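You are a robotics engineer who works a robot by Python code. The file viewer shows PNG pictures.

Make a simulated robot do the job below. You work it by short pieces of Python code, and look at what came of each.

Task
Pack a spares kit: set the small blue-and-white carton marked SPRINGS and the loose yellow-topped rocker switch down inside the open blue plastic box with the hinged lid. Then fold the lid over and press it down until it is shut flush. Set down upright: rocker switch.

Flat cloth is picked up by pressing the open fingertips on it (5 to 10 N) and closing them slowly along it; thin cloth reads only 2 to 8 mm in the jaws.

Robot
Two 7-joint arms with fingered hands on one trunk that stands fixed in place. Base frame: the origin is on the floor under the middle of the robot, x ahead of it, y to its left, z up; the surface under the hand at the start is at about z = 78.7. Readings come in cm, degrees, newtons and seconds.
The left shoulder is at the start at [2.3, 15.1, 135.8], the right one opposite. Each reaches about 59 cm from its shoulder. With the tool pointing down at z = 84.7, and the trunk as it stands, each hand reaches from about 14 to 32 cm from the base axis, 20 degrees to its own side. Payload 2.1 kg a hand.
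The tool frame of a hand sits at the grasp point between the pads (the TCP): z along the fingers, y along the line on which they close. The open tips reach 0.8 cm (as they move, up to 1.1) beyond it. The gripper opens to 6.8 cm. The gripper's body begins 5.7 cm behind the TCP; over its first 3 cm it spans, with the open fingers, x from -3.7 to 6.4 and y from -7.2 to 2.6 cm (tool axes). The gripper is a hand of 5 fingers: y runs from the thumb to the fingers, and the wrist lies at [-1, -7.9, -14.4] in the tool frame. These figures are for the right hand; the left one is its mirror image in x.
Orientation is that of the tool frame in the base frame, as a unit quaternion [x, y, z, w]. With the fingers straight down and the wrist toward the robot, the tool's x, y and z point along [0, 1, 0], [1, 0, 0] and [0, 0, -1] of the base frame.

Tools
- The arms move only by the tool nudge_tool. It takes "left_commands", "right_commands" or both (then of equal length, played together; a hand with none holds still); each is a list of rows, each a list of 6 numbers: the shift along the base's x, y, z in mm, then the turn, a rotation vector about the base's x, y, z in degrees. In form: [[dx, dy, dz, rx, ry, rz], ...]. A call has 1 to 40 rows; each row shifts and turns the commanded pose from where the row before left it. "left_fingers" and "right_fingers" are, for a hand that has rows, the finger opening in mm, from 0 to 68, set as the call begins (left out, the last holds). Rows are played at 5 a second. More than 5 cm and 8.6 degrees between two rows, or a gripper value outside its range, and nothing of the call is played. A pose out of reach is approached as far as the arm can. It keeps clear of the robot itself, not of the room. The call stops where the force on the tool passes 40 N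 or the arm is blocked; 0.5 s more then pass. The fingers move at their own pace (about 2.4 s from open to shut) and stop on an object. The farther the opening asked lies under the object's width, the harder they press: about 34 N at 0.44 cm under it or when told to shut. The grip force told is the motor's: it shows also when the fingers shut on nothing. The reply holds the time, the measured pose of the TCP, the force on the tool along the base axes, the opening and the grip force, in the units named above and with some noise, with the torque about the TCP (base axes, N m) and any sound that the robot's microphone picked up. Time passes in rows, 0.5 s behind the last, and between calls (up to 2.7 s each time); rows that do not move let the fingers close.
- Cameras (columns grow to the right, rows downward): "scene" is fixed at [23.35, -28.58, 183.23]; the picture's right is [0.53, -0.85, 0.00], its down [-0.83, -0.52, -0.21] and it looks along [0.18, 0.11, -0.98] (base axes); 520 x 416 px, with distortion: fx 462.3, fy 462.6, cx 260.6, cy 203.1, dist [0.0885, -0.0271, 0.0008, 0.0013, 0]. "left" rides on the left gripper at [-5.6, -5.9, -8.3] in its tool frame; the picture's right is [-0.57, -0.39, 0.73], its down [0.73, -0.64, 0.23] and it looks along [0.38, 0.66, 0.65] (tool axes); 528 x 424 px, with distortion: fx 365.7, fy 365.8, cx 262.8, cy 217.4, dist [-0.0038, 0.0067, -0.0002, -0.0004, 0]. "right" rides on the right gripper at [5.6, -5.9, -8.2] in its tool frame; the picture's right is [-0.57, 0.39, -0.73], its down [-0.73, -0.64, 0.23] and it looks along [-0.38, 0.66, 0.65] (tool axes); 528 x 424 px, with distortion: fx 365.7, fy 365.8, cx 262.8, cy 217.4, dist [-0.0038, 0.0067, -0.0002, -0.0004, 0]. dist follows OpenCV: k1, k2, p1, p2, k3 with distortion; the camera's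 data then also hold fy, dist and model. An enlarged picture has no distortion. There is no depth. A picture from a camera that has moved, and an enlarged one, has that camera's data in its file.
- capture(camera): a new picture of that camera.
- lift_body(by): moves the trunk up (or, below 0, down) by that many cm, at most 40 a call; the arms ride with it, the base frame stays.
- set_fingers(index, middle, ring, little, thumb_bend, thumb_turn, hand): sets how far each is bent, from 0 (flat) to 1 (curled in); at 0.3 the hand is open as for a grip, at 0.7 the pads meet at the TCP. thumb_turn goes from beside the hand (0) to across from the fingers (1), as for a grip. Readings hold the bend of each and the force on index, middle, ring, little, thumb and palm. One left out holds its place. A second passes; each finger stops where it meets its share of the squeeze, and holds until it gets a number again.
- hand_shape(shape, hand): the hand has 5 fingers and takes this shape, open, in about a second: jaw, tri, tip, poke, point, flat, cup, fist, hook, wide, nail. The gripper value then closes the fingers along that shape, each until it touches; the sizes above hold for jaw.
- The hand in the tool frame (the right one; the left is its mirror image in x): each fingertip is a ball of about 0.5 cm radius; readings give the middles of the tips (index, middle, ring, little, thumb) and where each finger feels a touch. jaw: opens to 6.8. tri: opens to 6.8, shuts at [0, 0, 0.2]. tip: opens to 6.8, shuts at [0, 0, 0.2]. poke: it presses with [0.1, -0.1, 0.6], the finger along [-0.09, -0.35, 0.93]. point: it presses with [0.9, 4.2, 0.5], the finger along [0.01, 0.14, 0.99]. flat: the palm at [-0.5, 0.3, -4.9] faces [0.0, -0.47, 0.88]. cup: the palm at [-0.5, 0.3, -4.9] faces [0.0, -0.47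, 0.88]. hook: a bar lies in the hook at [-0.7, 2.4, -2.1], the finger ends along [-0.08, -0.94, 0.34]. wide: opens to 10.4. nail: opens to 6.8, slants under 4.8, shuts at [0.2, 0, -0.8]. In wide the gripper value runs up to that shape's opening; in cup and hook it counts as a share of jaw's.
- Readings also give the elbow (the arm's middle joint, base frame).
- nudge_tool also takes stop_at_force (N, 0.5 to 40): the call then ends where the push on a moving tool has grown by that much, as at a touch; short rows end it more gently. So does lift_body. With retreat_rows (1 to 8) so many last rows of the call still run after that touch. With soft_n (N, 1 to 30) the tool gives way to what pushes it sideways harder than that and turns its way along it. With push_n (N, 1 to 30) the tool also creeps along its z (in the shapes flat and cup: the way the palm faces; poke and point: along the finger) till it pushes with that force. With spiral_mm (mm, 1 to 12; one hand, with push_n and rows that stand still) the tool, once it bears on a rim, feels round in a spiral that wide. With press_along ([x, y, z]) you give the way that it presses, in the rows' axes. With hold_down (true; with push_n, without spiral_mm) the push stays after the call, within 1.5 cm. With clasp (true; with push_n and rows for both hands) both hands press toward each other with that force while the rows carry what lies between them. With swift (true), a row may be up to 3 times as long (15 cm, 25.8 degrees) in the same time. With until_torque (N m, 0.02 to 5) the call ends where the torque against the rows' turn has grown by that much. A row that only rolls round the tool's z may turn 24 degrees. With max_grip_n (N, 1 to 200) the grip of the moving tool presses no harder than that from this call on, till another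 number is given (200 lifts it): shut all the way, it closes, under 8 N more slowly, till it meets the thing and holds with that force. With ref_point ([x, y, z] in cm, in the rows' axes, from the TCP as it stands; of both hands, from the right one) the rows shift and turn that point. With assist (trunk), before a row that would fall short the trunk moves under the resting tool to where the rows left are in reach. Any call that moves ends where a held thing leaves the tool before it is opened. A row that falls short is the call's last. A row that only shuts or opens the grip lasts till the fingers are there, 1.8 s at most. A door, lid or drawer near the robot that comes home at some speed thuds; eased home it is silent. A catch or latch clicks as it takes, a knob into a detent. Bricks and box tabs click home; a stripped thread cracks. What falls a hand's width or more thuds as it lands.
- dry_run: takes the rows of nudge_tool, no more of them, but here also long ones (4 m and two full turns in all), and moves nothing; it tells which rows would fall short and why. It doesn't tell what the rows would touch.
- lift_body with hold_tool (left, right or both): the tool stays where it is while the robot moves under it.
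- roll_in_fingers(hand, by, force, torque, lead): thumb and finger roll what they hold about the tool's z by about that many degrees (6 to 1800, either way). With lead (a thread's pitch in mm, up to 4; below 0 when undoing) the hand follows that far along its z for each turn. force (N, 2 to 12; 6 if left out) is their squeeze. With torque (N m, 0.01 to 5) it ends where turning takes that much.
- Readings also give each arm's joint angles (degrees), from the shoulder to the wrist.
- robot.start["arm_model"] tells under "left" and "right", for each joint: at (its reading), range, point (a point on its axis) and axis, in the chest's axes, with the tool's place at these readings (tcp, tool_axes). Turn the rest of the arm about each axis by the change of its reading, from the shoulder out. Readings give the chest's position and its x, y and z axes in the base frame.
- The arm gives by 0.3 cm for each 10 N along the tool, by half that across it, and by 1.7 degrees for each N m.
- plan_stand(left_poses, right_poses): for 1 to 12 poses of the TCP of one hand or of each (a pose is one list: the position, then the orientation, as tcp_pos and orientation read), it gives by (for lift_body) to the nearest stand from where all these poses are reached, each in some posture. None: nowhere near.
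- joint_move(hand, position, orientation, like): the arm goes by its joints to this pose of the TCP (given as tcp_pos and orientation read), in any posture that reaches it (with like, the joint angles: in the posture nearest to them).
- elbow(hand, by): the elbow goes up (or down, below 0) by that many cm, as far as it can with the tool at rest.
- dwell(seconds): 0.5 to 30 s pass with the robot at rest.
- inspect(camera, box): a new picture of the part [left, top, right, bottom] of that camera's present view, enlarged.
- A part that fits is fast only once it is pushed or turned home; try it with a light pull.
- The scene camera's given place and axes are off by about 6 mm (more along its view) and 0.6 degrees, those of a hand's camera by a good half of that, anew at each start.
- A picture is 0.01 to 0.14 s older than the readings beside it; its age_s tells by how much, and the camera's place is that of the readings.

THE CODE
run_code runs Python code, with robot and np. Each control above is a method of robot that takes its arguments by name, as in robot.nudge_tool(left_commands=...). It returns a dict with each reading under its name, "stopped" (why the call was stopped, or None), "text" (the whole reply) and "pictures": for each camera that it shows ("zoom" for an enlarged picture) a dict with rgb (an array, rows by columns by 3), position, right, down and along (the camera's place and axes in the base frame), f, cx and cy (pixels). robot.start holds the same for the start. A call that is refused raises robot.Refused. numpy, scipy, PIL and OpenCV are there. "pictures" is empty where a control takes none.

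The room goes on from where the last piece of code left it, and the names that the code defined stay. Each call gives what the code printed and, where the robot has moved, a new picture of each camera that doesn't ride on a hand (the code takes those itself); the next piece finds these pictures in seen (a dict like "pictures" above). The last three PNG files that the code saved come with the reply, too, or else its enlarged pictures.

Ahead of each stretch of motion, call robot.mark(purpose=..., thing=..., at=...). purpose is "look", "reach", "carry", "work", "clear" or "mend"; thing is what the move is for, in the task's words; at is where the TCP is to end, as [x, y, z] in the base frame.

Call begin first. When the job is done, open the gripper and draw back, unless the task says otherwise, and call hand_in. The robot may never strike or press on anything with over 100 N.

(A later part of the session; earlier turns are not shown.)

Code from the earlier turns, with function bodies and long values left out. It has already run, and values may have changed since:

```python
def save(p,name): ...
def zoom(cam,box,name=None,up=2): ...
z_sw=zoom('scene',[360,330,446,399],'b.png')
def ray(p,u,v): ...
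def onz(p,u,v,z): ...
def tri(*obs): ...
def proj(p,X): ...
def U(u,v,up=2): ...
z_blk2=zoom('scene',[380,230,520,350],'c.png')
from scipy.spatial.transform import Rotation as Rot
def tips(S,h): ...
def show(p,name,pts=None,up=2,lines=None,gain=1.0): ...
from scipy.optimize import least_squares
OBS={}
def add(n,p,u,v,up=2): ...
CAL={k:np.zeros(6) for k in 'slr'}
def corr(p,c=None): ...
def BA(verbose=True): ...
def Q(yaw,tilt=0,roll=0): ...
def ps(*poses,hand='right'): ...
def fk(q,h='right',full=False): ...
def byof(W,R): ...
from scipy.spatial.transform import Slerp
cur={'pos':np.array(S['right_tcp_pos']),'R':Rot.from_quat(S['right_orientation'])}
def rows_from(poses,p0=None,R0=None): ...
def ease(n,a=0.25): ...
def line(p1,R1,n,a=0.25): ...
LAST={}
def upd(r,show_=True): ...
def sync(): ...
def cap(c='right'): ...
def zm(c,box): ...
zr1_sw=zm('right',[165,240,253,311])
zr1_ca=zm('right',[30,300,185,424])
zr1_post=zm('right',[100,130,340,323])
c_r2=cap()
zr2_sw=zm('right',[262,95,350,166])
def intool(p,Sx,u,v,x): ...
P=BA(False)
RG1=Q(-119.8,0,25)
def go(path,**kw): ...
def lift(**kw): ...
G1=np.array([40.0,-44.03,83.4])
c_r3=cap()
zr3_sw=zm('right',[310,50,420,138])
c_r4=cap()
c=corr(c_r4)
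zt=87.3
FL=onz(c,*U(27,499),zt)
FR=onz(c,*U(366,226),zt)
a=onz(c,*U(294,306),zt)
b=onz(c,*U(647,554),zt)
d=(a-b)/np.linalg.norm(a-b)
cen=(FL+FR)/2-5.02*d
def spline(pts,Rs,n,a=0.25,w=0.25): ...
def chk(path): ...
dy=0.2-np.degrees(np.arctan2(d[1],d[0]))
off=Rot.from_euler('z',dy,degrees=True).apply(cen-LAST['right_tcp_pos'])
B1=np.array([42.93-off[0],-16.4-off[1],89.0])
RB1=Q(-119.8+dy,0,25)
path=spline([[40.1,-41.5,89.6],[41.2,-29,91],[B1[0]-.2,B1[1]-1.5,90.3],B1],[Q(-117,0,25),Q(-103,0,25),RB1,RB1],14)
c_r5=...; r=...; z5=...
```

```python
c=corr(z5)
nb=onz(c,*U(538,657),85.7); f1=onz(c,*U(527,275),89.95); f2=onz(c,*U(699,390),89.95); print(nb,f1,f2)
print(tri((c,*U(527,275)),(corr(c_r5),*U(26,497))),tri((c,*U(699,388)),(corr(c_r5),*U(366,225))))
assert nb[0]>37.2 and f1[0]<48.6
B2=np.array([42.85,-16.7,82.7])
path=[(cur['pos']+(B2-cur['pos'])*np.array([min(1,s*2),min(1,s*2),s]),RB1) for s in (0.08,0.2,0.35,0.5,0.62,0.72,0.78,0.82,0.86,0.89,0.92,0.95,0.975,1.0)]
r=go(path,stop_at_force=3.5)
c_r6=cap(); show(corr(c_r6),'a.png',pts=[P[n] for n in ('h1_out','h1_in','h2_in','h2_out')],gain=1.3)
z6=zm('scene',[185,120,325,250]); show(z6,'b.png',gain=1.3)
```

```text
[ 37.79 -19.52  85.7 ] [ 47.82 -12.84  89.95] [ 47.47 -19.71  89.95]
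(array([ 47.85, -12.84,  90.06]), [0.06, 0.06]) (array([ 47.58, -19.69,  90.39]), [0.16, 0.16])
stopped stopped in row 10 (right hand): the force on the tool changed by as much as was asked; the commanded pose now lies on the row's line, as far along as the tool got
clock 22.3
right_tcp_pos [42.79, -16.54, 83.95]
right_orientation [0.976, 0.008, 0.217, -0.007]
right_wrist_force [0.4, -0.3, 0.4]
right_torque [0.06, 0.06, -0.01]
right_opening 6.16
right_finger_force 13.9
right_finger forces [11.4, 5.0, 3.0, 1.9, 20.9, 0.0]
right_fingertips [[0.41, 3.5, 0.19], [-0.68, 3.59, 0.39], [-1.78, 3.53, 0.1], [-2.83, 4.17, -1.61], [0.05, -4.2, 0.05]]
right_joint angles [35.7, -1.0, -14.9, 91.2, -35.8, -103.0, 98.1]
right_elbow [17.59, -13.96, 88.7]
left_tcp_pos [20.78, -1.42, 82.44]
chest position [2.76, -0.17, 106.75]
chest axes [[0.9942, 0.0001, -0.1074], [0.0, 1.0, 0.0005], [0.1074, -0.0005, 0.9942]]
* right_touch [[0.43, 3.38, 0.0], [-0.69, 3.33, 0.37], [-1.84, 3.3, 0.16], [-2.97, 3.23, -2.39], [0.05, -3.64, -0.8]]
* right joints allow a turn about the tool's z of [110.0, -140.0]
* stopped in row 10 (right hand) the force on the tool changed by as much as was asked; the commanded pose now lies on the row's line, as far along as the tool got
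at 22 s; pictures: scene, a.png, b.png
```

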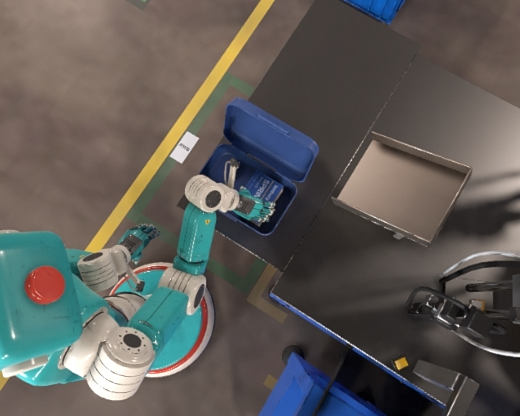

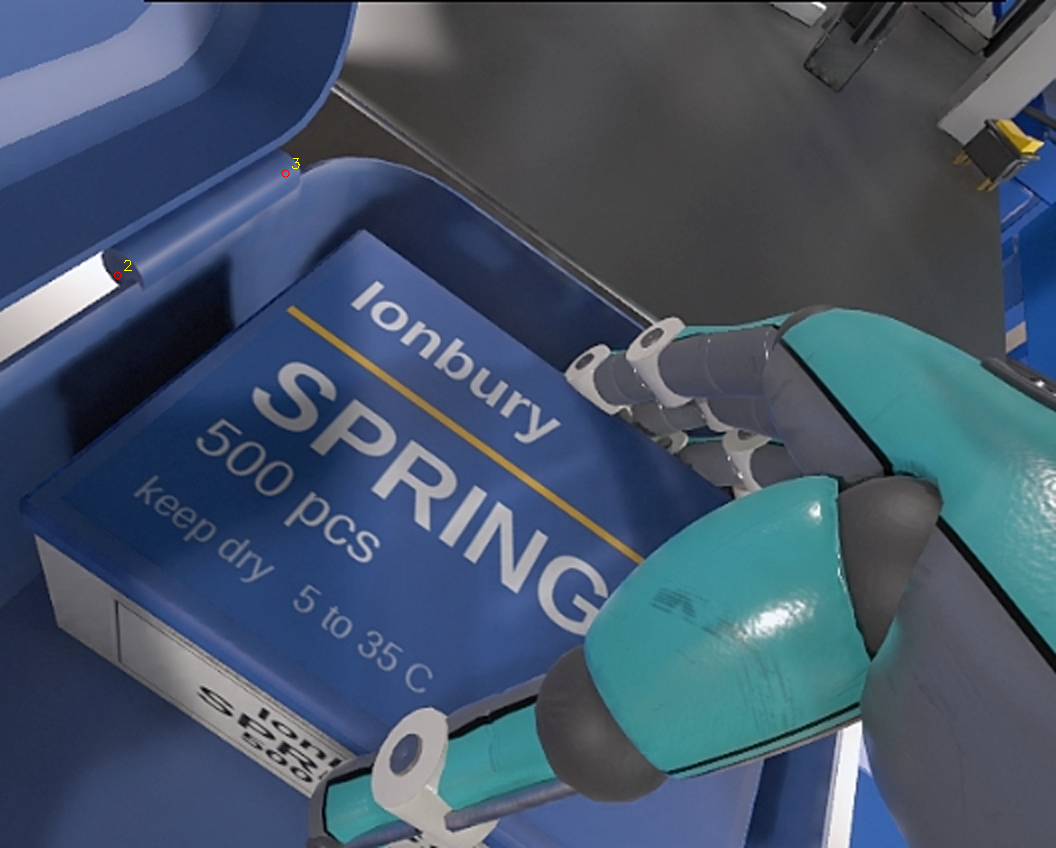

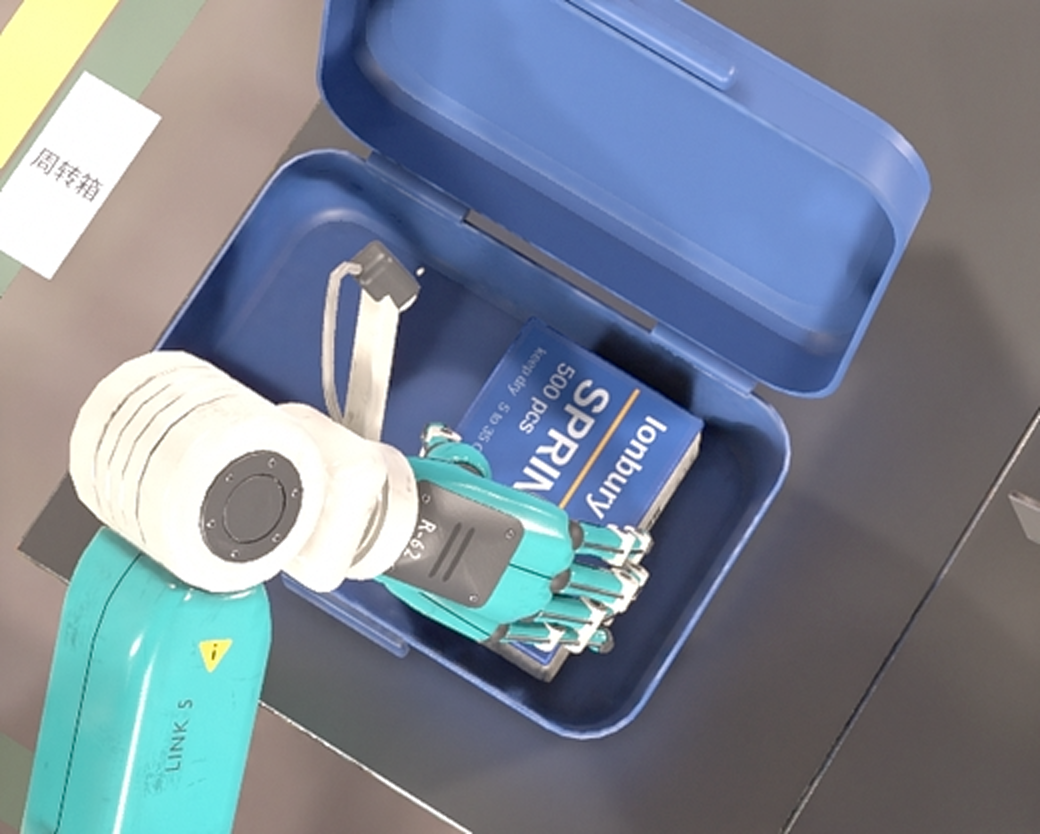

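```python
for n,uv in [('sI',(797,313)),('yFL',(552,226)),('yFR',(616,153)),('pinF',(291,565)),('pinN',(521,750)),('sFL',(456,246)),('sFR',(560,135)),('sNR',(885,393)),('sNL',(806,516))]: add(n,zr3_sw,*uv)
P=BA(False); print(CAL)
for n in ('sNL','sFL','sFR','sNR','sI','pinN','pinF','postN'): print(n,P[n],tri(*[(corr(p),u,v) for p,u,v in OBS[n]])[1])
print('cable',tri((corr(z_blk2),*U(228,525)),(corr(zr1_ca),*U(612,48))))
print('fix base',[onz(corr(c_r2),*U(*uv),80.3) for uv in [(313,287),(385,303)]])
print('fix plate',tri((corr(z_blk2),*U(432,604)),(corr(zr1_post),*U(281,446))))
print('fix blk',tri((corr(z_blk2),*U(505,590)),(corr(zr1_post),*U(370,305))))
SW=np.mean([P[n] for n in ('sNL','sFL','sFR','sNR')],0); d=P['sFL']-P['sNL']+P['sFR']-P['sNR']; ysw=np.degrees(np.arctan2(d[1],d[0])); print(SW,ysw)
for ro in (25,28,30):
    RS=Q(ysw-90,0,ro); A=np.array([SW[0],SW[1],91.0])
    path=spline([cur['pos']+[0,0,3],cur['pos']+[-0.6,-3,6],[36,-38,91.5],A],[cur['R'],Q(-91,0,25),Q(-108,0,26),RS],20,0.2)
    print(ro); chk(path)
```

```text
{'s': array([ 0.28,  0.17, -0.75,  0.09,  0.2 ,  0.11]), 'l': array([ 0.44,  0.11, -0.13, -0.04,  0.01,  0.17]), 'r': array([ 0.04,  0.12, -0.37, -0.27, -0.28, -0.06])}
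sNL [ 28.48 -57.69  83.03] [0.02, 0.01, 0.01]
sFL [ 30.95 -59.44  82.99] [0.03, 0.03, 0.04, 0.03]
sFR [ 29.56 -61.35  83.01] [0.01, 0.01, 0.03, 0.03]
sNR [ 27.1  -59.6   83.03] [0.02, 0.01, 0.02]
sI [ 28.52 -59.2   83.53] [0.01, 0.01, 0.04, 0.03]
pinN [ 28.65 -58.09  80.31] [0.03, 0.03, 0.02]
pinF [ 30.48 -59.34  80.3 ] [0.04, 0.01, 0.05, 0.05]
postN [ 28.95 -63.09  80.37] [0.04, 0.05, 0.05]
cable (array([ 39.88, -55.32,  82.07]), [0.1, 0.1])
fix base [array([ 41.13, -56.82,  80.3 ]), array([ 38.68, -56.91,  80.3 ])]
fix plate (array([ 38.26, -56.53,  98.74]), [0.11, 0.11])
fix blk (array([ 38.21, -55.58, 105.53]), [0.03, 0.03])
[ 29.02 -59.52  83.01] -35.373277885530015
25
max step 32.62917791895031 2.680820934838175
every row is in reach
right fingertips at the last pose, as now bent (base frame): [[27.3, -62.6, 91.1], [26.6, -62.1, 90.4], [25.7, -61.4, 90.2], [23.9, -61.1, 91.3], [31.5, -56.1, 91.1]]
28
max step 32.63184759749726 2.6810358672735584
every row is in reach
right fingertips at the last pose, as now bent (base frame): [[27.3, -62.6, 91.1], [26.6, -62.1, 90.4], [25.7, -61.5, 90.1], [23.9, -61.1, 91.2], [31.5, -56.1, 91.1]]
30
max step 32.64251093016053 2.6818952203002375
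every row is in reach
right fingertips at the last pose, as now bent (base frame): [[27.3, -62.6, 91.1], [26.6, -62.1, 90.4], [25.7, -61.5, 90.1], [23.9, -61.1, 91.1], [31.5, -56.1, 91.1]]
at 22 s; pictures: scene
```

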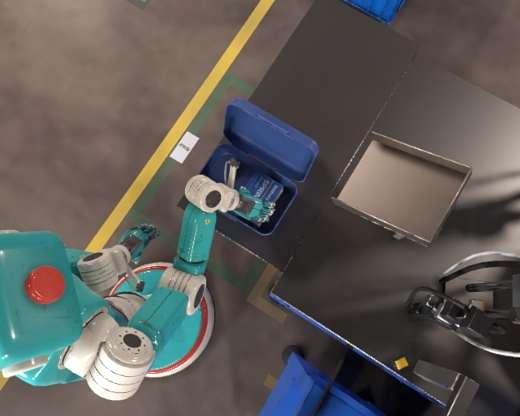

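```python
p0=cur['pos'].copy(); R0=cur['R']
robot.mark(purpose='clear',thing='carton marked SPRINGS',at=[float(v) for v in p0+[-0.5,-1.0,5.5]])
r=go([(p0,R0)]*4+[(p0+d,R0) for d in ([0,0,0.5],[0,0,1.6],[0,0,3.2],[-0.2,-0.4,4.7],[-0.5,-1.0,5.5])],right_fingers=85)
robot.mark(purpose='reach',thing='rocker switch',at=[29.0,-59.5,82.1])
r=upd(robot.hand_shape(shape='tri',hand='right')); print(r['right_bend'])
c_r7=cap(); show(corr(c_r7),'a.png',pts=tips(LAST,'right'),gain=1.3)
```

```text
stopped None
clock 25.3
right_tcp_pos [42.33, -17.43, 89.76]
right_orientation [0.976, 0.009, 0.219, -0.005]
right_wrist_force [-0.4, 0.0, 0.1]
right_torque [0.04, 0.01, 0.0]
right_opening 8.53
right_finger_force 0.0
right_finger forces [0.1, 0.0, 0.0, 0.1, 0.1, 0.0]
right_fingertips [[0.34, 4.71, -0.35], [-0.78, 4.72, -0.16], [-1.71, 4.84, -0.52], [-2.84, 4.45, -1.92], [-0.02, -4.84, -0.4]]
right_joint angles [41.6, -0.1, -13.2, 98.9, -36.3, -112.7, 88.8]
right_elbow [19.32, -14.32, 90.36]
left_tcp_pos [20.77, -1.43, 82.44]
chest position [2.76, -0.18, 106.75]
chest axes [[0.9942, 0.0001, -0.1074], [0.0, 1.0, 0.0005], [0.1074, -0.0005, 0.9942]]
* right joints allow a turn about the tool's z of [130.0, -300.0]
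stopped None
clock 26.2
right_tcp_pos [42.33, -17.4, 89.72]
right_orientation [0.976, 0.009, 0.217, -0.005]
right_wrist_force [0.7, -0.5, 0.2]
right_torque [-0.02, 0.01, -0.04]
right_opening 6.34
right_finger_force 0.0
right_finger forces [0.1, 0.0, 0.1, 0.0, 0.0, 0.1]
right_fingertips [[0.65, 3.95, 0.17], [-0.57, 3.91, 0.32], [-1.64, -0.43, -3.4], [-2.42, -0.6, -3.6], [0.04, -3.91, 0.12]]
right_joint angles [41.6, -0.1, -13.3, 98.9, -36.3, -112.7, 88.8]
right_elbow [19.32, -14.32, 90.36]
left_tcp_pos [20.78, -1.42, 82.44]
chest position [2.76, -0.17, 106.75]
chest axes [[0.9942, 0.0, -0.1074], [0.0, 1.0, 0.0004], [0.1074, -0.0004, 0.9942]]
[0.3, 0.3, 0.92, 0.92, 0.34, 0.98]
at 26 s; pictures: scene, a.png
```

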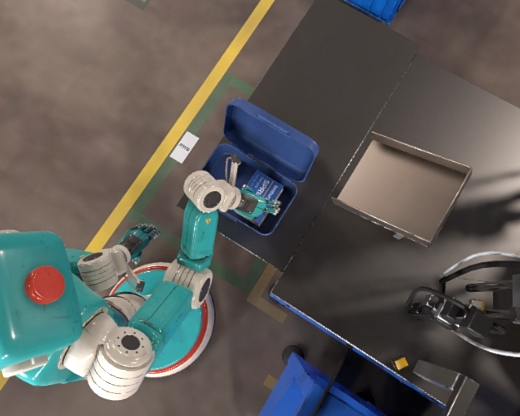

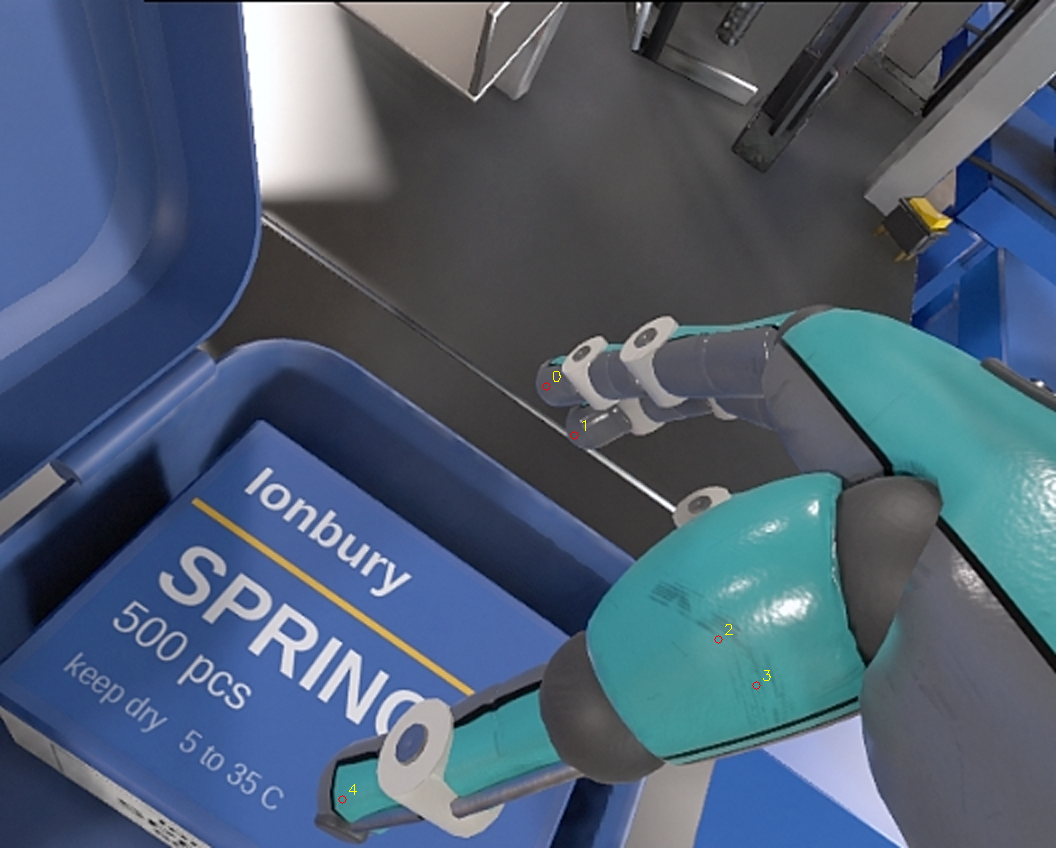

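```python
print('ring PIP',intool(c_r7,LAST,700,503,-1.25))
RS=Q(ysw-90,0,26); u=np.array([np.cos(np.radians(ysw)),np.sin(np.radians(ysw)),0])
G2=np.array([SW[0],SW[1],82.45])-0.25*u
A=np.array([G2[0],G2[1],91.5])
path=spline([[38.5,-27,91],[33.5,-42,92],A],[Q(-97,0,25),Q(-110,0,26),RS],17,0.25)
if chk(path):
    r=go(path,right_fingers=45)
    c_r8=cap(); swl=np.array([P[n] for n in ('sNL','sFL','sFR','sNR','sNL')])
    show(corr(c_r8),'a.png',pts=tips(LAST,'right'),lines=[swl],gain=1.4)
```

```text
ring PIP [-1.25  1.93 -2.7 ]
max step 34.67556228567173 2.9499197740536043
every row is in reach
right fingertips at the last pose, as now bent (base frame): [[27.0, -62.9, 91.7], [26.2, -62.3, 91.1], [26.6, -57.3, 93.9], [26.1, -56.7, 93.9], [31.1, -56.2, 91.5]]
stopped None
clock 30.6
right_tcp_pos [28.84, -59.39, 91.6]
right_orientation [0.929, -0.295, 0.213, 0.073]
right_wrist_force [0.5, 0.4, -0.7]
right_torque [0.0, 0.02, 0.04]
right_opening 4.66
right_finger_force 0.1
right_finger forces [0.1, 0.0, 0.1, 0.0, 0.0, 0.1]
right_fingertips [[0.61, 2.65, 0.32], [-0.68, 2.65, 0.17], [-1.69, -0.51, -3.69], [-2.4, -0.57, -4.12], [0.0, -2.73, 0.15]]
right_joint angles [57.2, 45.9, 36.6, 47.0, -32.6, -74.3, 74.8]
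right_elbow [16.85, -31.84, 99.14]
left_tcp_pos [20.77, -1.47, 82.44]
chest position [2.66, -0.16, 106.81]
chest axes [[0.9942, 0.0002, -0.1071], [0.0, 1.0, 0.0024], [0.1071, -0.0024, 0.9942]]
* right joints allow a turn about the tool's z of [10.0, -110.0]
at 31 s; pictures: scene, a.png
```

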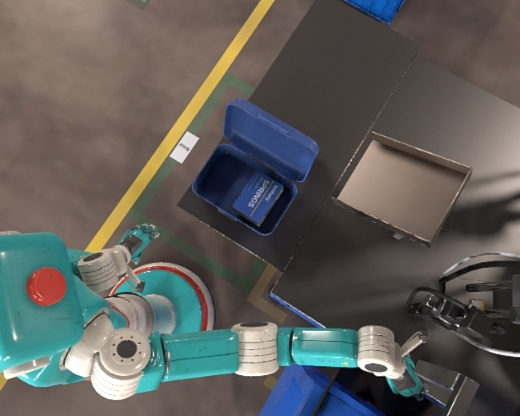

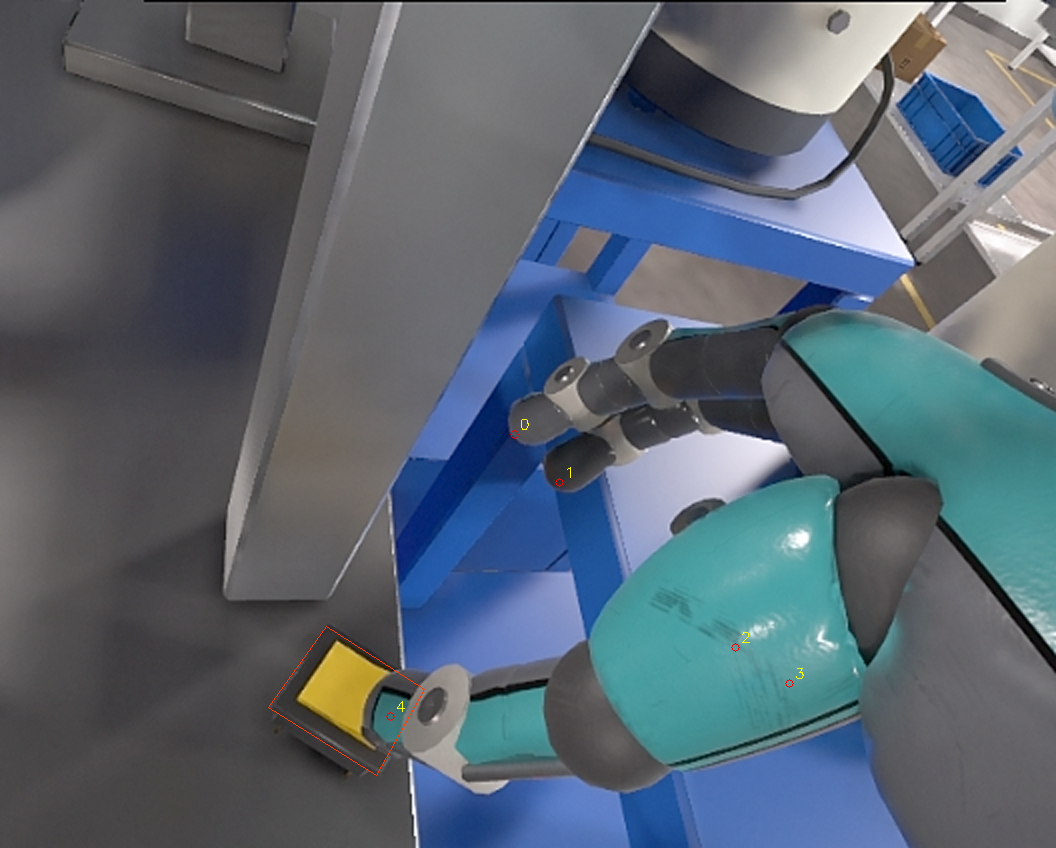

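```python
z8=zm('scene',[165,90,345,240]); show(z8,'b.png',gain=1.4)
r=lift(by=-9.25,stop_at_force=5)
c_r9=cap(); show(corr(c_r9),'a.png',pts=tips(LAST,'right'),lines=[swl],gain=1.5); print(tips(LAST,'right'))
```

```text
stopped None
clock 36.9
right_tcp_pos [28.75, -59.21, 82.41]
right_orientation [0.929, -0.295, 0.213, 0.073]
right_wrist_force [-0.3, 0.8, 0.3]
right_torque [0.04, 0.04, -0.01]
right_opening 4.66
right_finger_force 0.1
right_finger forces [0.0, 0.0, 0.1, 0.1, 0.0, 0.0]
right_fingertips [[0.61, 2.65, 0.32], [-0.68, 2.65, 0.17], [-1.69, -0.51, -3.69], [-2.4, -0.57, -4.12], [0.0, -2.73, 0.15]]
right_joint angles [55.3, 45.7, 39.1, 52.7, -30.0, -76.5, 72.8]
right_elbow [17.08, -31.71, 89.04]
left_tcp_pos [20.78, -1.45, 73.1]
chest position [3.83, -0.32, 97.75]
chest axes [[0.9872, 0.0004, -0.1597], [0.0, 1.0, 0.0023], [0.1597, -0.0023, 0.9872]]
[[ 27.78 -61.77  82.42]
 [ 26.78 -61.06  81.99]
 [ 26.5  -56.96  84.98]
 [ 25.86 -56.43  85.05]
 [ 30.38 -57.02  82.25]]
at 37 s; pictures: scene, b.png, a.png
```

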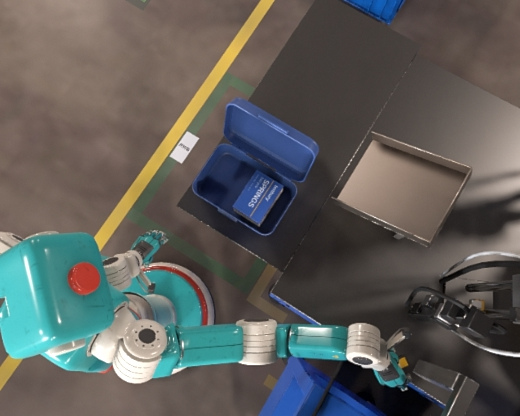

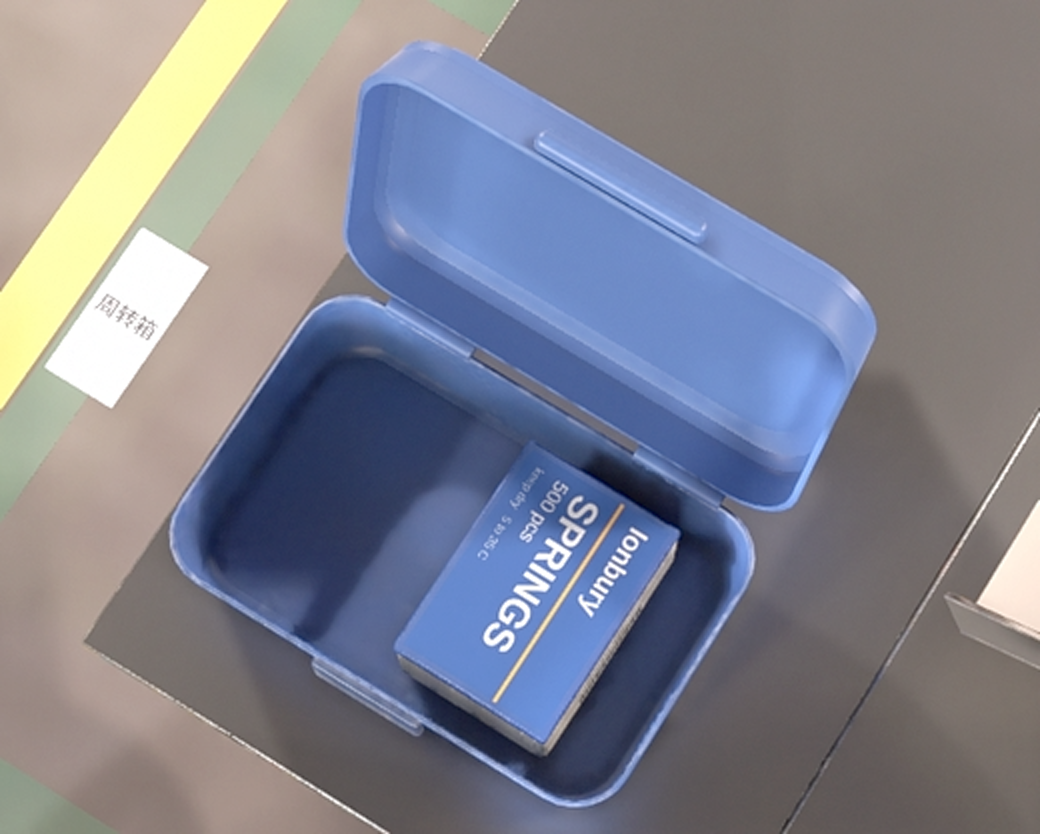

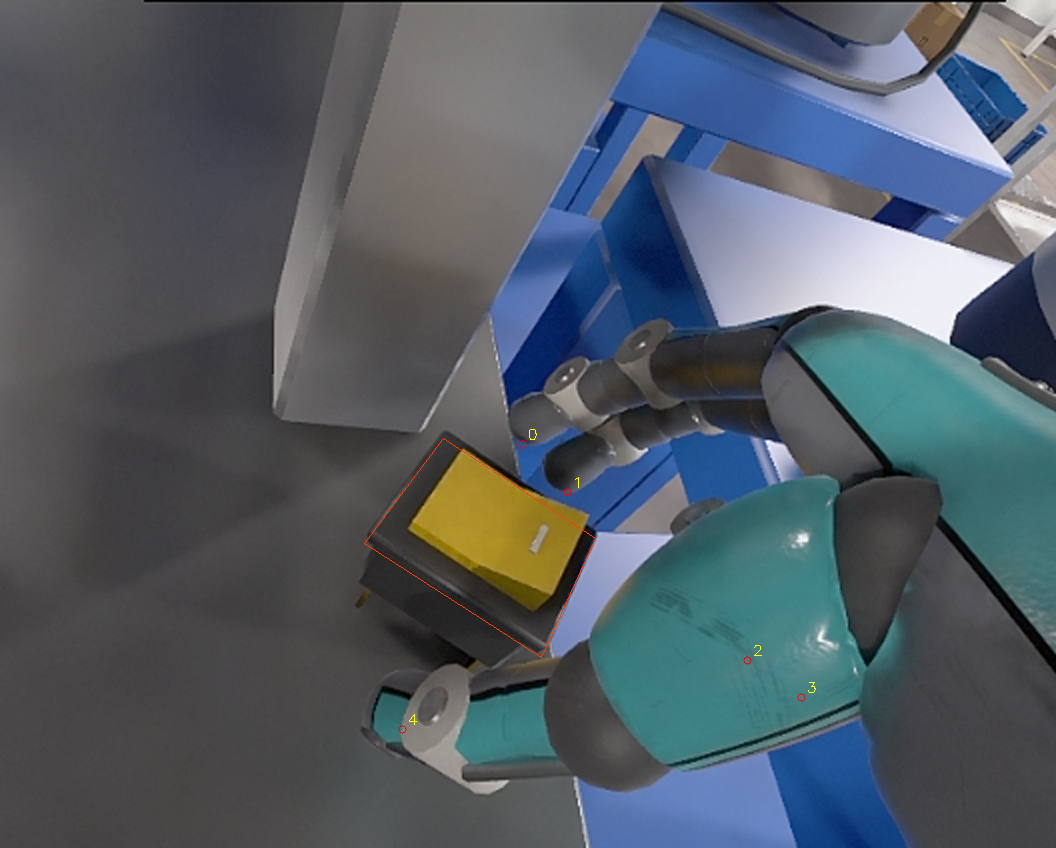

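```python
v=np.array([-u[1],u[0],0])
G2=cur['pos']+0.2*u-0.07*v+[0,0,-0.15]
r=go([(G2,cur['R'])]*7,right_fingers=10,max_grip_n=8); print(r.get('right_mean force'))
c_r10=cap(); show(corr(c_r10),'a.png',pts=tips(LAST,'right'),lines=[swl],gain=1.5); print(tips(LAST,'right')); S10=dict(LAST)
```

```text
stopped None
clock 38.6
right_tcp_pos [28.92, -59.52, 82.13]
right_orientation [0.929, -0.295, 0.213, 0.073]
right_wrist_force [0.0, 0.2, 0.6]
right_torque [0.01, -0.01, 0.01]
right_opening 1.75
right_finger_force 8.1
right_finger forces [3.5, 3.8, 0.0, 0.0, 7.4, 0.0]
right_fingertips [[0.45, 1.3, 0.36], [-0.65, 1.3, 0.25], [-1.64, -0.48, -4.1], [-2.41, -0.53, -4.33], [0.02, -1.54, 0.19]]
right_joint angles [55.9, 46.0, 38.7, 51.1, -30.1, -75.6, 73.4]
right_elbow [17.23, -32.04, 89.4]
left_tcp_pos [20.78, -1.45, 73.09]
chest position [3.83, -0.32, 97.75]
chest axes [[0.9872, 0.0004, -0.1597], [0.0, 1.0, 0.0024], [0.1597, -0.0024, 0.9872]]
* left_mean force [-0.08, -0.08, 0.05]
* right_mean force [0.1, 0.17, 0.12]
* right_touch [[0.52, 0.98, 0.18], [-0.6, 0.91, 0.32], None, None, [-0.02, -1.25, 0.19]]
* right joints allow a turn about the tool's z of [10.0, -110.0]
[0.1, 0.17, 0.12]
[[ 28.63 -60.91  82.02]
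 [ 27.78 -60.31  81.63]
 [ 26.55 -57.21  85.09]
 [ 25.93 -56.71  84.96]
 [ 29.89 -58.32  81.95]]
at 39 s; pictures: scene, a.png
```

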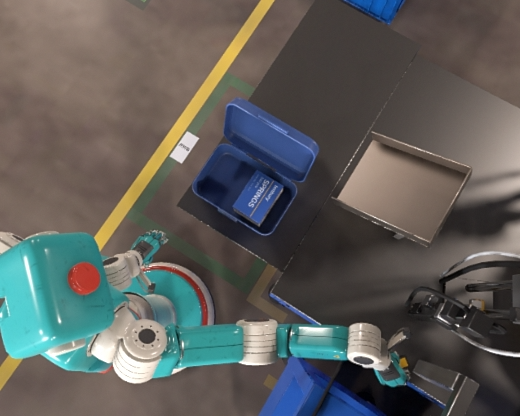

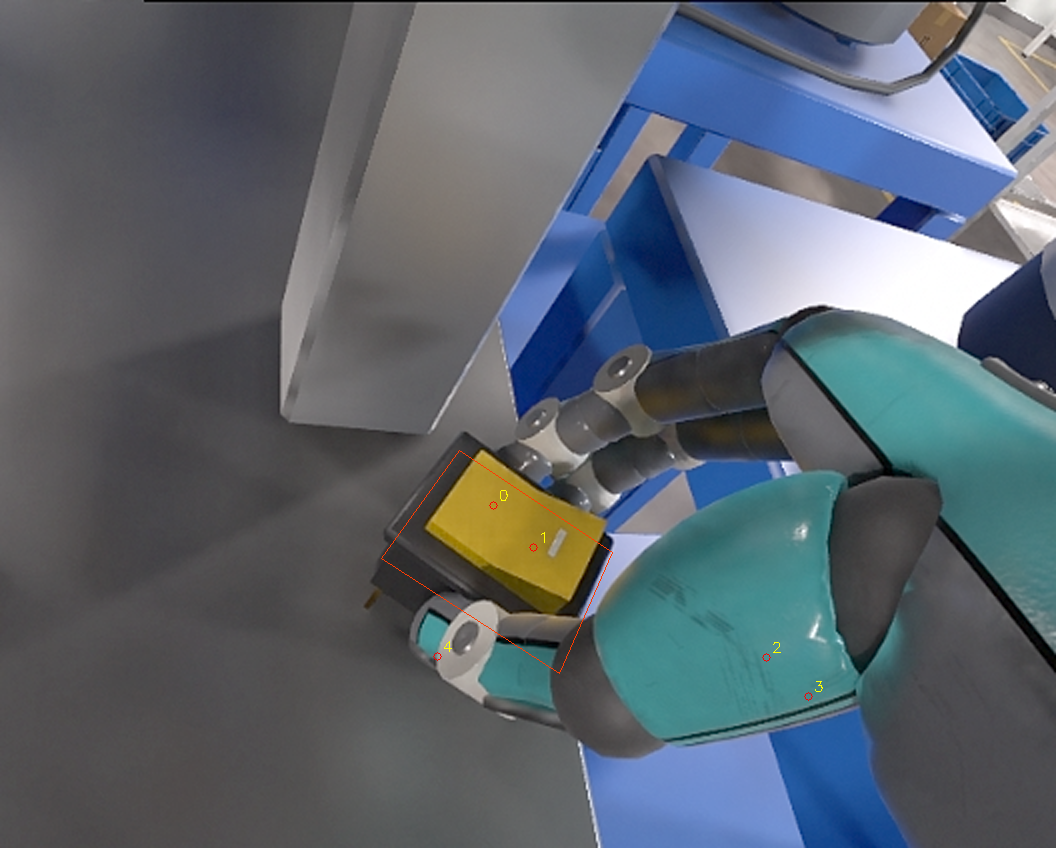

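```python
robot.mark(purpose='carry',thing='rocker switch',at=[43.8,-7.3,82.4])
r=lift(by=9.5)
c_r11=cap(); show(corr(c_r11),'a.png',gain=1.5)
for yaw in (-70,-60):
    RB2=Q(yaw,0,26)
    path=spline([[32.5,-44,92],[39,-24,91.5],[43.5,-8.5,89.5],[43.8,-7.3,86.5],[43.8,-7.3,82.3]],[Q(-110,0,26),Q((yaw*2-110)/3,0,26),RB2,RB2,RB2],24,0.2)
    chk(path)
```

```text
stopped None
clock 40.3
right_tcp_pos [29.03, -59.69, 91.68]
right_orientation [0.928, -0.296, 0.214, 0.07]
right_wrist_force [0.0, -0.8, 0.1]
right_torque [0.0, -0.01, -0.02]
right_opening 1.75
right_finger_force 7.7
right_finger forces [3.1, 4.2, 0.0, 0.1, 7.5, 0.0]
right_fingertips [[0.45, 1.3, 0.36], [-0.65, 1.3, 0.25], [-1.61, -0.35, -4.15], [-2.42, -0.55, -4.63], [-0.09, -1.56, 0.2]]
right_joint angles [58.7, 46.2, 36.8, 44.5, -33.5, -72.9, 75.1]
right_elbow [16.46, -32.0, 99.74]
left_tcp_pos [20.86, -1.53, 82.48]
chest position [2.59, -0.26, 107.08]
chest axes [[0.9944, 0.0003, -0.1059], [0.0, 1.0, 0.0025], [0.1059, -0.0025, 0.9944]]
* right_touch [[0.49, 0.98, 0.15], [-0.6, 1.01, 0.31], None, None, [-0.05, -1.24, 0.25]]
max step 36.37564824011071 3.9409775128198223
every row is in reach
right fingertips at the last pose, as now bent (base frame): [[44.6, -8.2, 82.3], [43.7, -8.5, 81.8], [40.4, -7.9, 85.4], [39.6, -8.1, 85.4], [43.1, -5.8, 82.1]]
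max step 36.379818086675414 4.861692514804199
every row is in reach
right fingertips at the last pose, as now bent (base frame): [[44.8, -8.0, 82.2], [44.0, -8.5, 81.8], [40.7, -8.4, 85.4], [39.8, -8.8, 85.4], [42.9, -5.9, 82.1]]
at 40 s; pictures: scene, a.png
```

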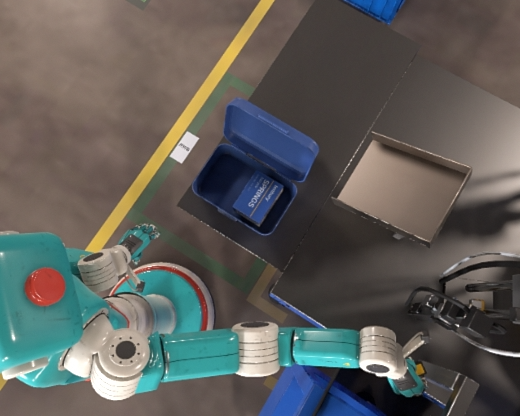

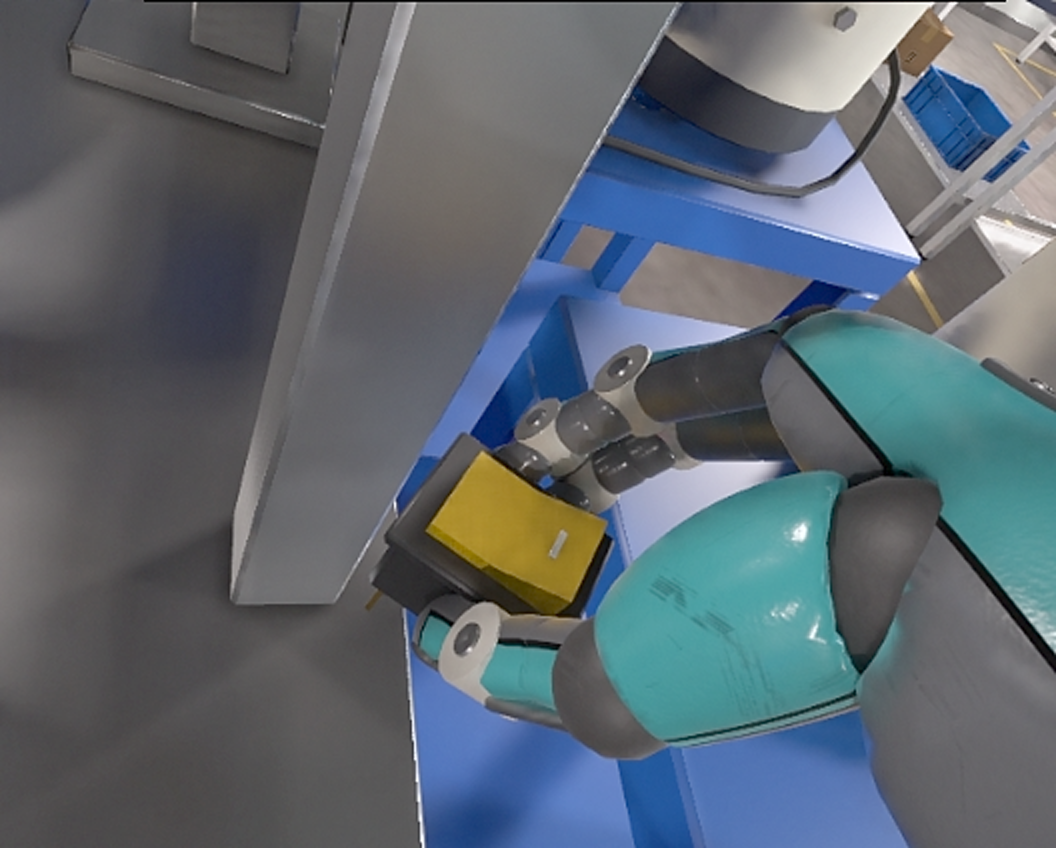

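```python
z11=zm('right',[170,200,330,328]); show(z11,'a.png',gain=1.6)
```

```text
at 40 s; pictures: a.png
```

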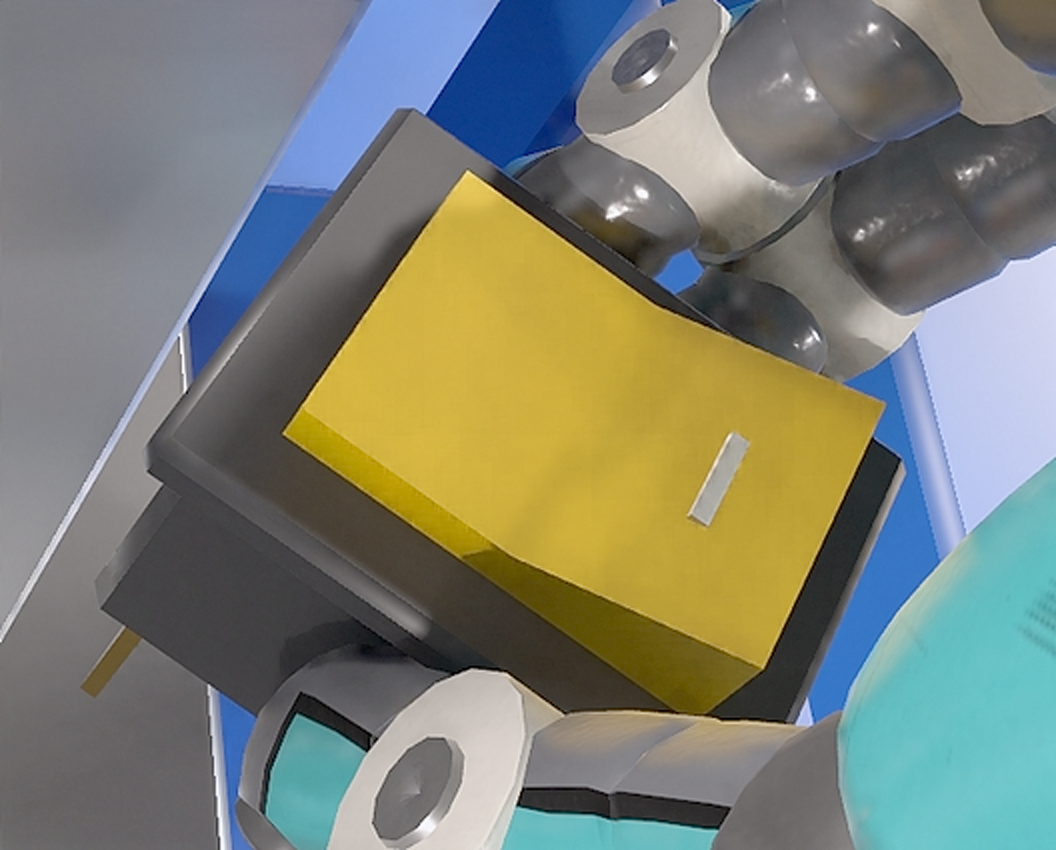

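```python
def T(*obs): return tri(*[(corr(p),*U(u_,v_)) for p,u_,v_ in obs])
M={'yFL':P['yFL'],'yFR':P['yFR'],'sI':P['sI'],'pinF':P['pinF']}
for n,o in {'yNR':[(zr3_sw,897,301),(zr2_sw,971,450),(zr1_sw,657,465),(z_sw,475,483)],'yNL':[(zr3_sw,845,380),(zr1_sw,578,562),(z_sw,431,387)],'ybFL':[(zr3_sw,531,254),(zr2_sw,564,409),(zr1_sw,408,464)]}.items():
    X,e=T(*o); print(n,X,e); M[n]=X
def pnp(p,uv):
    c=corr(p); names=list(uv); X=np.array([M[n] for n in names])-SW; Y=np.array([U(*uv[n]) for n in names])
    f=lambda x:(proj(c,Rot.from_rotvec(x[3:],degrees=True).apply(X)+x[:3])-Y).ravel()
    o,d=ray(c,*Y.mean(0)); s=least_squares(f,np.r_[o+10*d,0,0,0]); return s.x,np.abs(s.fun).max()
print('before',pnp(c_r9,{'yFL':(419,515),'yFR':(464,448),'sI':(539,539),'pinF':(357,606),'yNR':(589,514),'yNL':(553,595),'ybFL':(410,527)}),SW)
x11,e=pnp(z11,{'yFL':(302,409),'yFR':(469,170),'sI':(720,478),'pinF':(89,692),'yNR':(886,404),'yNL':(765,667),'ybFL':(283,434)}); print('held',x11,e)
print((Rot.from_quat(LAST['right_orientation'])*RS.inv()).as_rotvec(degrees=True))
```

```text
yNR [ 27.62 -59.58  83.67] [0.04, 0.04, 0.02, 0.02]
yNL [ 28.58 -58.24  83.74] [0.01, 0.03, 0.02]
ybFL [ 30.38 -59.51  83.06] [0.04, 0.04, 0.01]
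before (array([ 28.91, -59.68,  82.99,   0.44,  -1.66,  -0.91]), np.float64(1.8268516739968277)) [ 29.02 -59.52  83.01]
held [ 28.94 -59.54  92.54   0.16  -1.95  -1.49] 0.9935507841649951
[-0.17  0.08 -0.05]
at 40 s; pictures: none, as the robot has not moved
```

```python
RB2=Q(-64,0,26); D1=np.array([43.8,-7.3,86.3])
path=spline([[32.5,-44,92],[39,-24,91.5],[43.4,-9,89.5],D1],[Q(-108,0,26),Q(-80,0,26),RB2,RB2],21,0.25)
if chk(path):
    r=go(path)
    c_r12=cap(); show(corr(c_r12),'a.png',gain=1.5)
    z12=zm('scene',[90,130,300,310]); show(z12,'b.png',gain=1.3)
    print(r['left_wrist_force'])
```

```text
max step 40.28587166477222 4.705692344781192
every row is in reach
right fingertips at the last pose, as now bent (base frame): [[44.8, -8.1, 86.3], [43.9, -8.5, 85.8], [40.6, -8.2, 89.4], [39.7, -8.5, 89.4], [43.0, -5.8, 86.1]]
stopped None
clock 45.5
right_tcp_pos [43.67, -7.08, 86.28]
right_orientation [0.949, 0.221, 0.217, -0.05]
right_wrist_force [-0.3, 0.4, 0.0]
right_torque [-0.04, 0.05, 0.02]
right_opening 1.76
right_finger_force 8.4
right_finger forces [3.2, 4.5, 0.0, 0.0, 7.8, 0.0]
right_fingertips [[0.6, 1.36, 0.36], [-0.49, 1.19, 0.25], [-1.63, -0.37, -4.26], [-2.51, -0.33, -4.66], [0.01, -1.52, 0.24]]
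right_joint angles [40.2, -0.1, -31.4, 93.9, -22.3, -101.5, 93.7]
right_elbow [18.36, -13.72, 90.31]
left_tcp_pos [20.74, -1.26, 82.7]
chest position [2.67, 0.01, 107.09]
chest axes [[0.9944, 0.0, -0.1059], [0.0, 1.0, 0.0002], [0.1059, -0.0002, 0.9944]]
* right_touch [[0.68, 1.03, 0.33], [-0.53, 1.03, 0.2], None, None, [0.05, -1.27, 0.17]]
* right joints allow a turn about the tool's z of [110.0, -120.0]
[0.5, -1.1, -0.7]
at 46 s; pictures: scene, a.png, b.png
```

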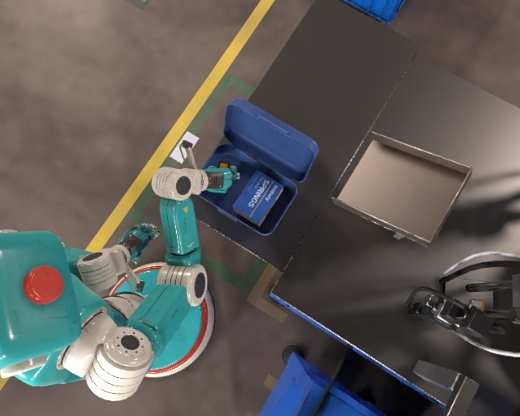

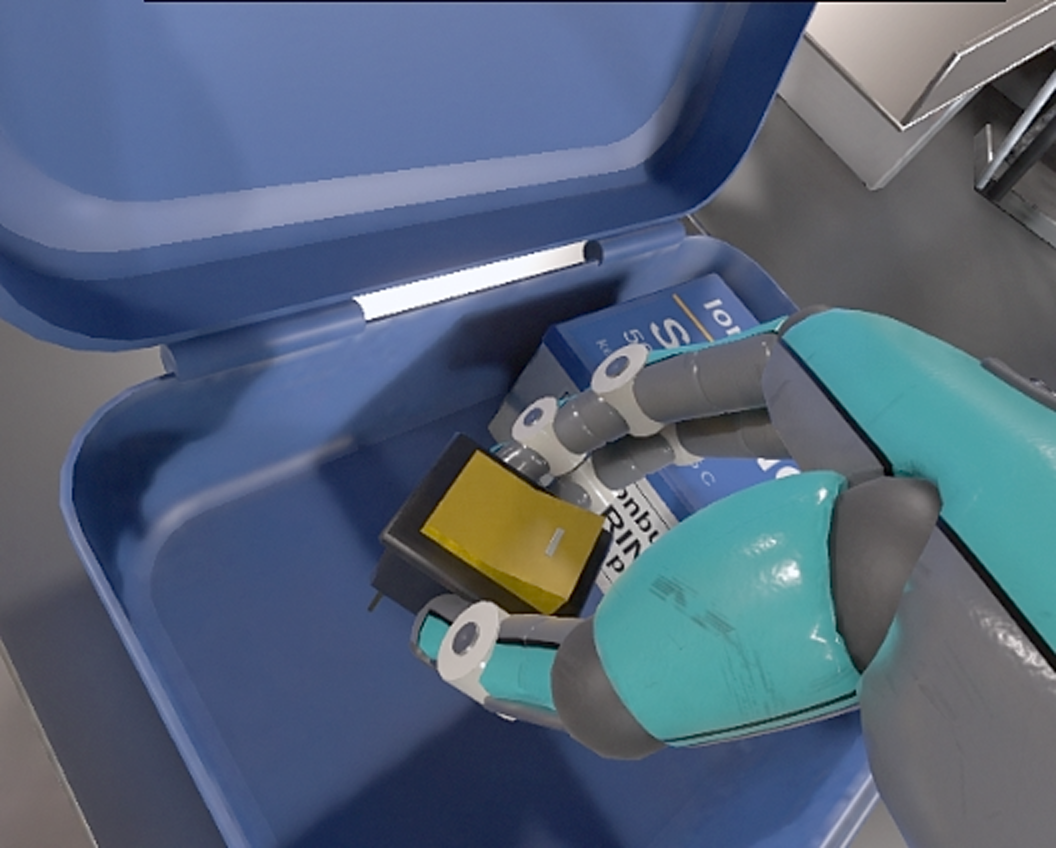

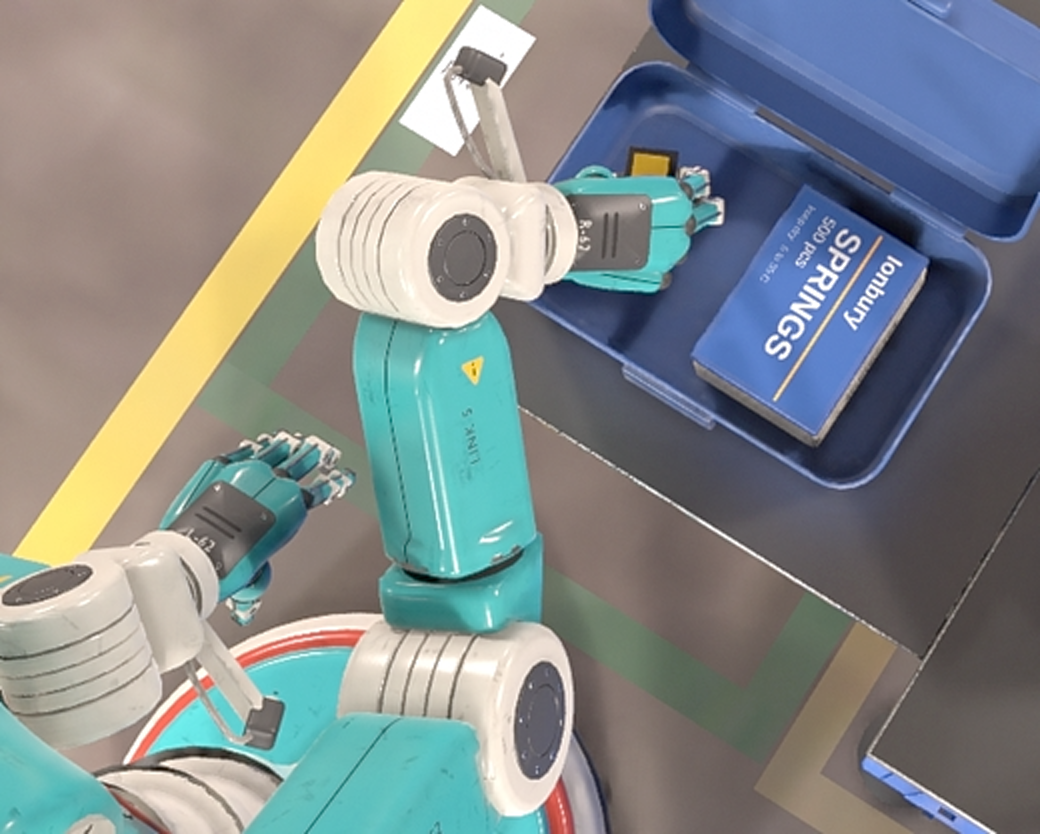

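```python
path=[(np.array([43.8,-7.4,z]),RB2) for z in (85.8,85.2,84.6,84.0,83.5,83.15,82.9,82.75,82.6,82.5,82.4,82.3,82.2,82.1,82.0,81.9)]
r=go(path,stop_at_force=2.0)
c_r13=cap(); show(corr(c_r13),'a.png',gain=1.6)
z13=zm('right',[170,200,330,328]); show(z13,'b.png',gain=1.9)
```

```text
stopped stopped in row 14 (right hand): the force on the tool changed by as much as was asked; the commanded pose now lies on the row's line, as far along as the tool got
clock 48.9
right_tcp_pos [43.49, -7.21, 82.4]
right_orientation [0.949, 0.221, 0.218, -0.049]
right_wrist_force [0.6, -0.5, 0.4]
right_torque [0.0, 0.01, -0.01]
right_opening 1.72
right_finger_force 7.7
right_finger forces [3.4, 4.1, 0.1, 0.1, 7.5, 0.0]
right_fingertips [[0.6, 1.36, 0.36], [-0.49, 1.19, 0.25], [-1.63, -0.37, -4.26], [-2.51, -0.33, -4.66], [0.01, -1.52, 0.24]]
right_joint angles [36.0, 0.3, -32.0, 88.8, -23.7, -93.6, 97.8]
right_elbow [17.23, -14.09, 89.1]
left_tcp_pos [20.74, -1.25, 82.7]
chest position [2.64, 0.01, 107.09]
chest axes [[0.9944, 0.0, -0.1057], [0.0, 1.0, 0.0002], [0.1057, -0.0002, 0.9944]]
* right_touch [[0.56, 0.98, 0.28], [-0.66, 1.08, 0.2], None, None, [0.01, -1.18, 0.19]]
* right joints allow a turn about the tool's z of [20.0, -110.0]
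* stopped in row 14 (right hand) the force on the tool changed by as much as was asked; the commanded pose now lies on the row's line, as far along as the tool got
at 49 s; pictures: scene, a.png, b.png
```

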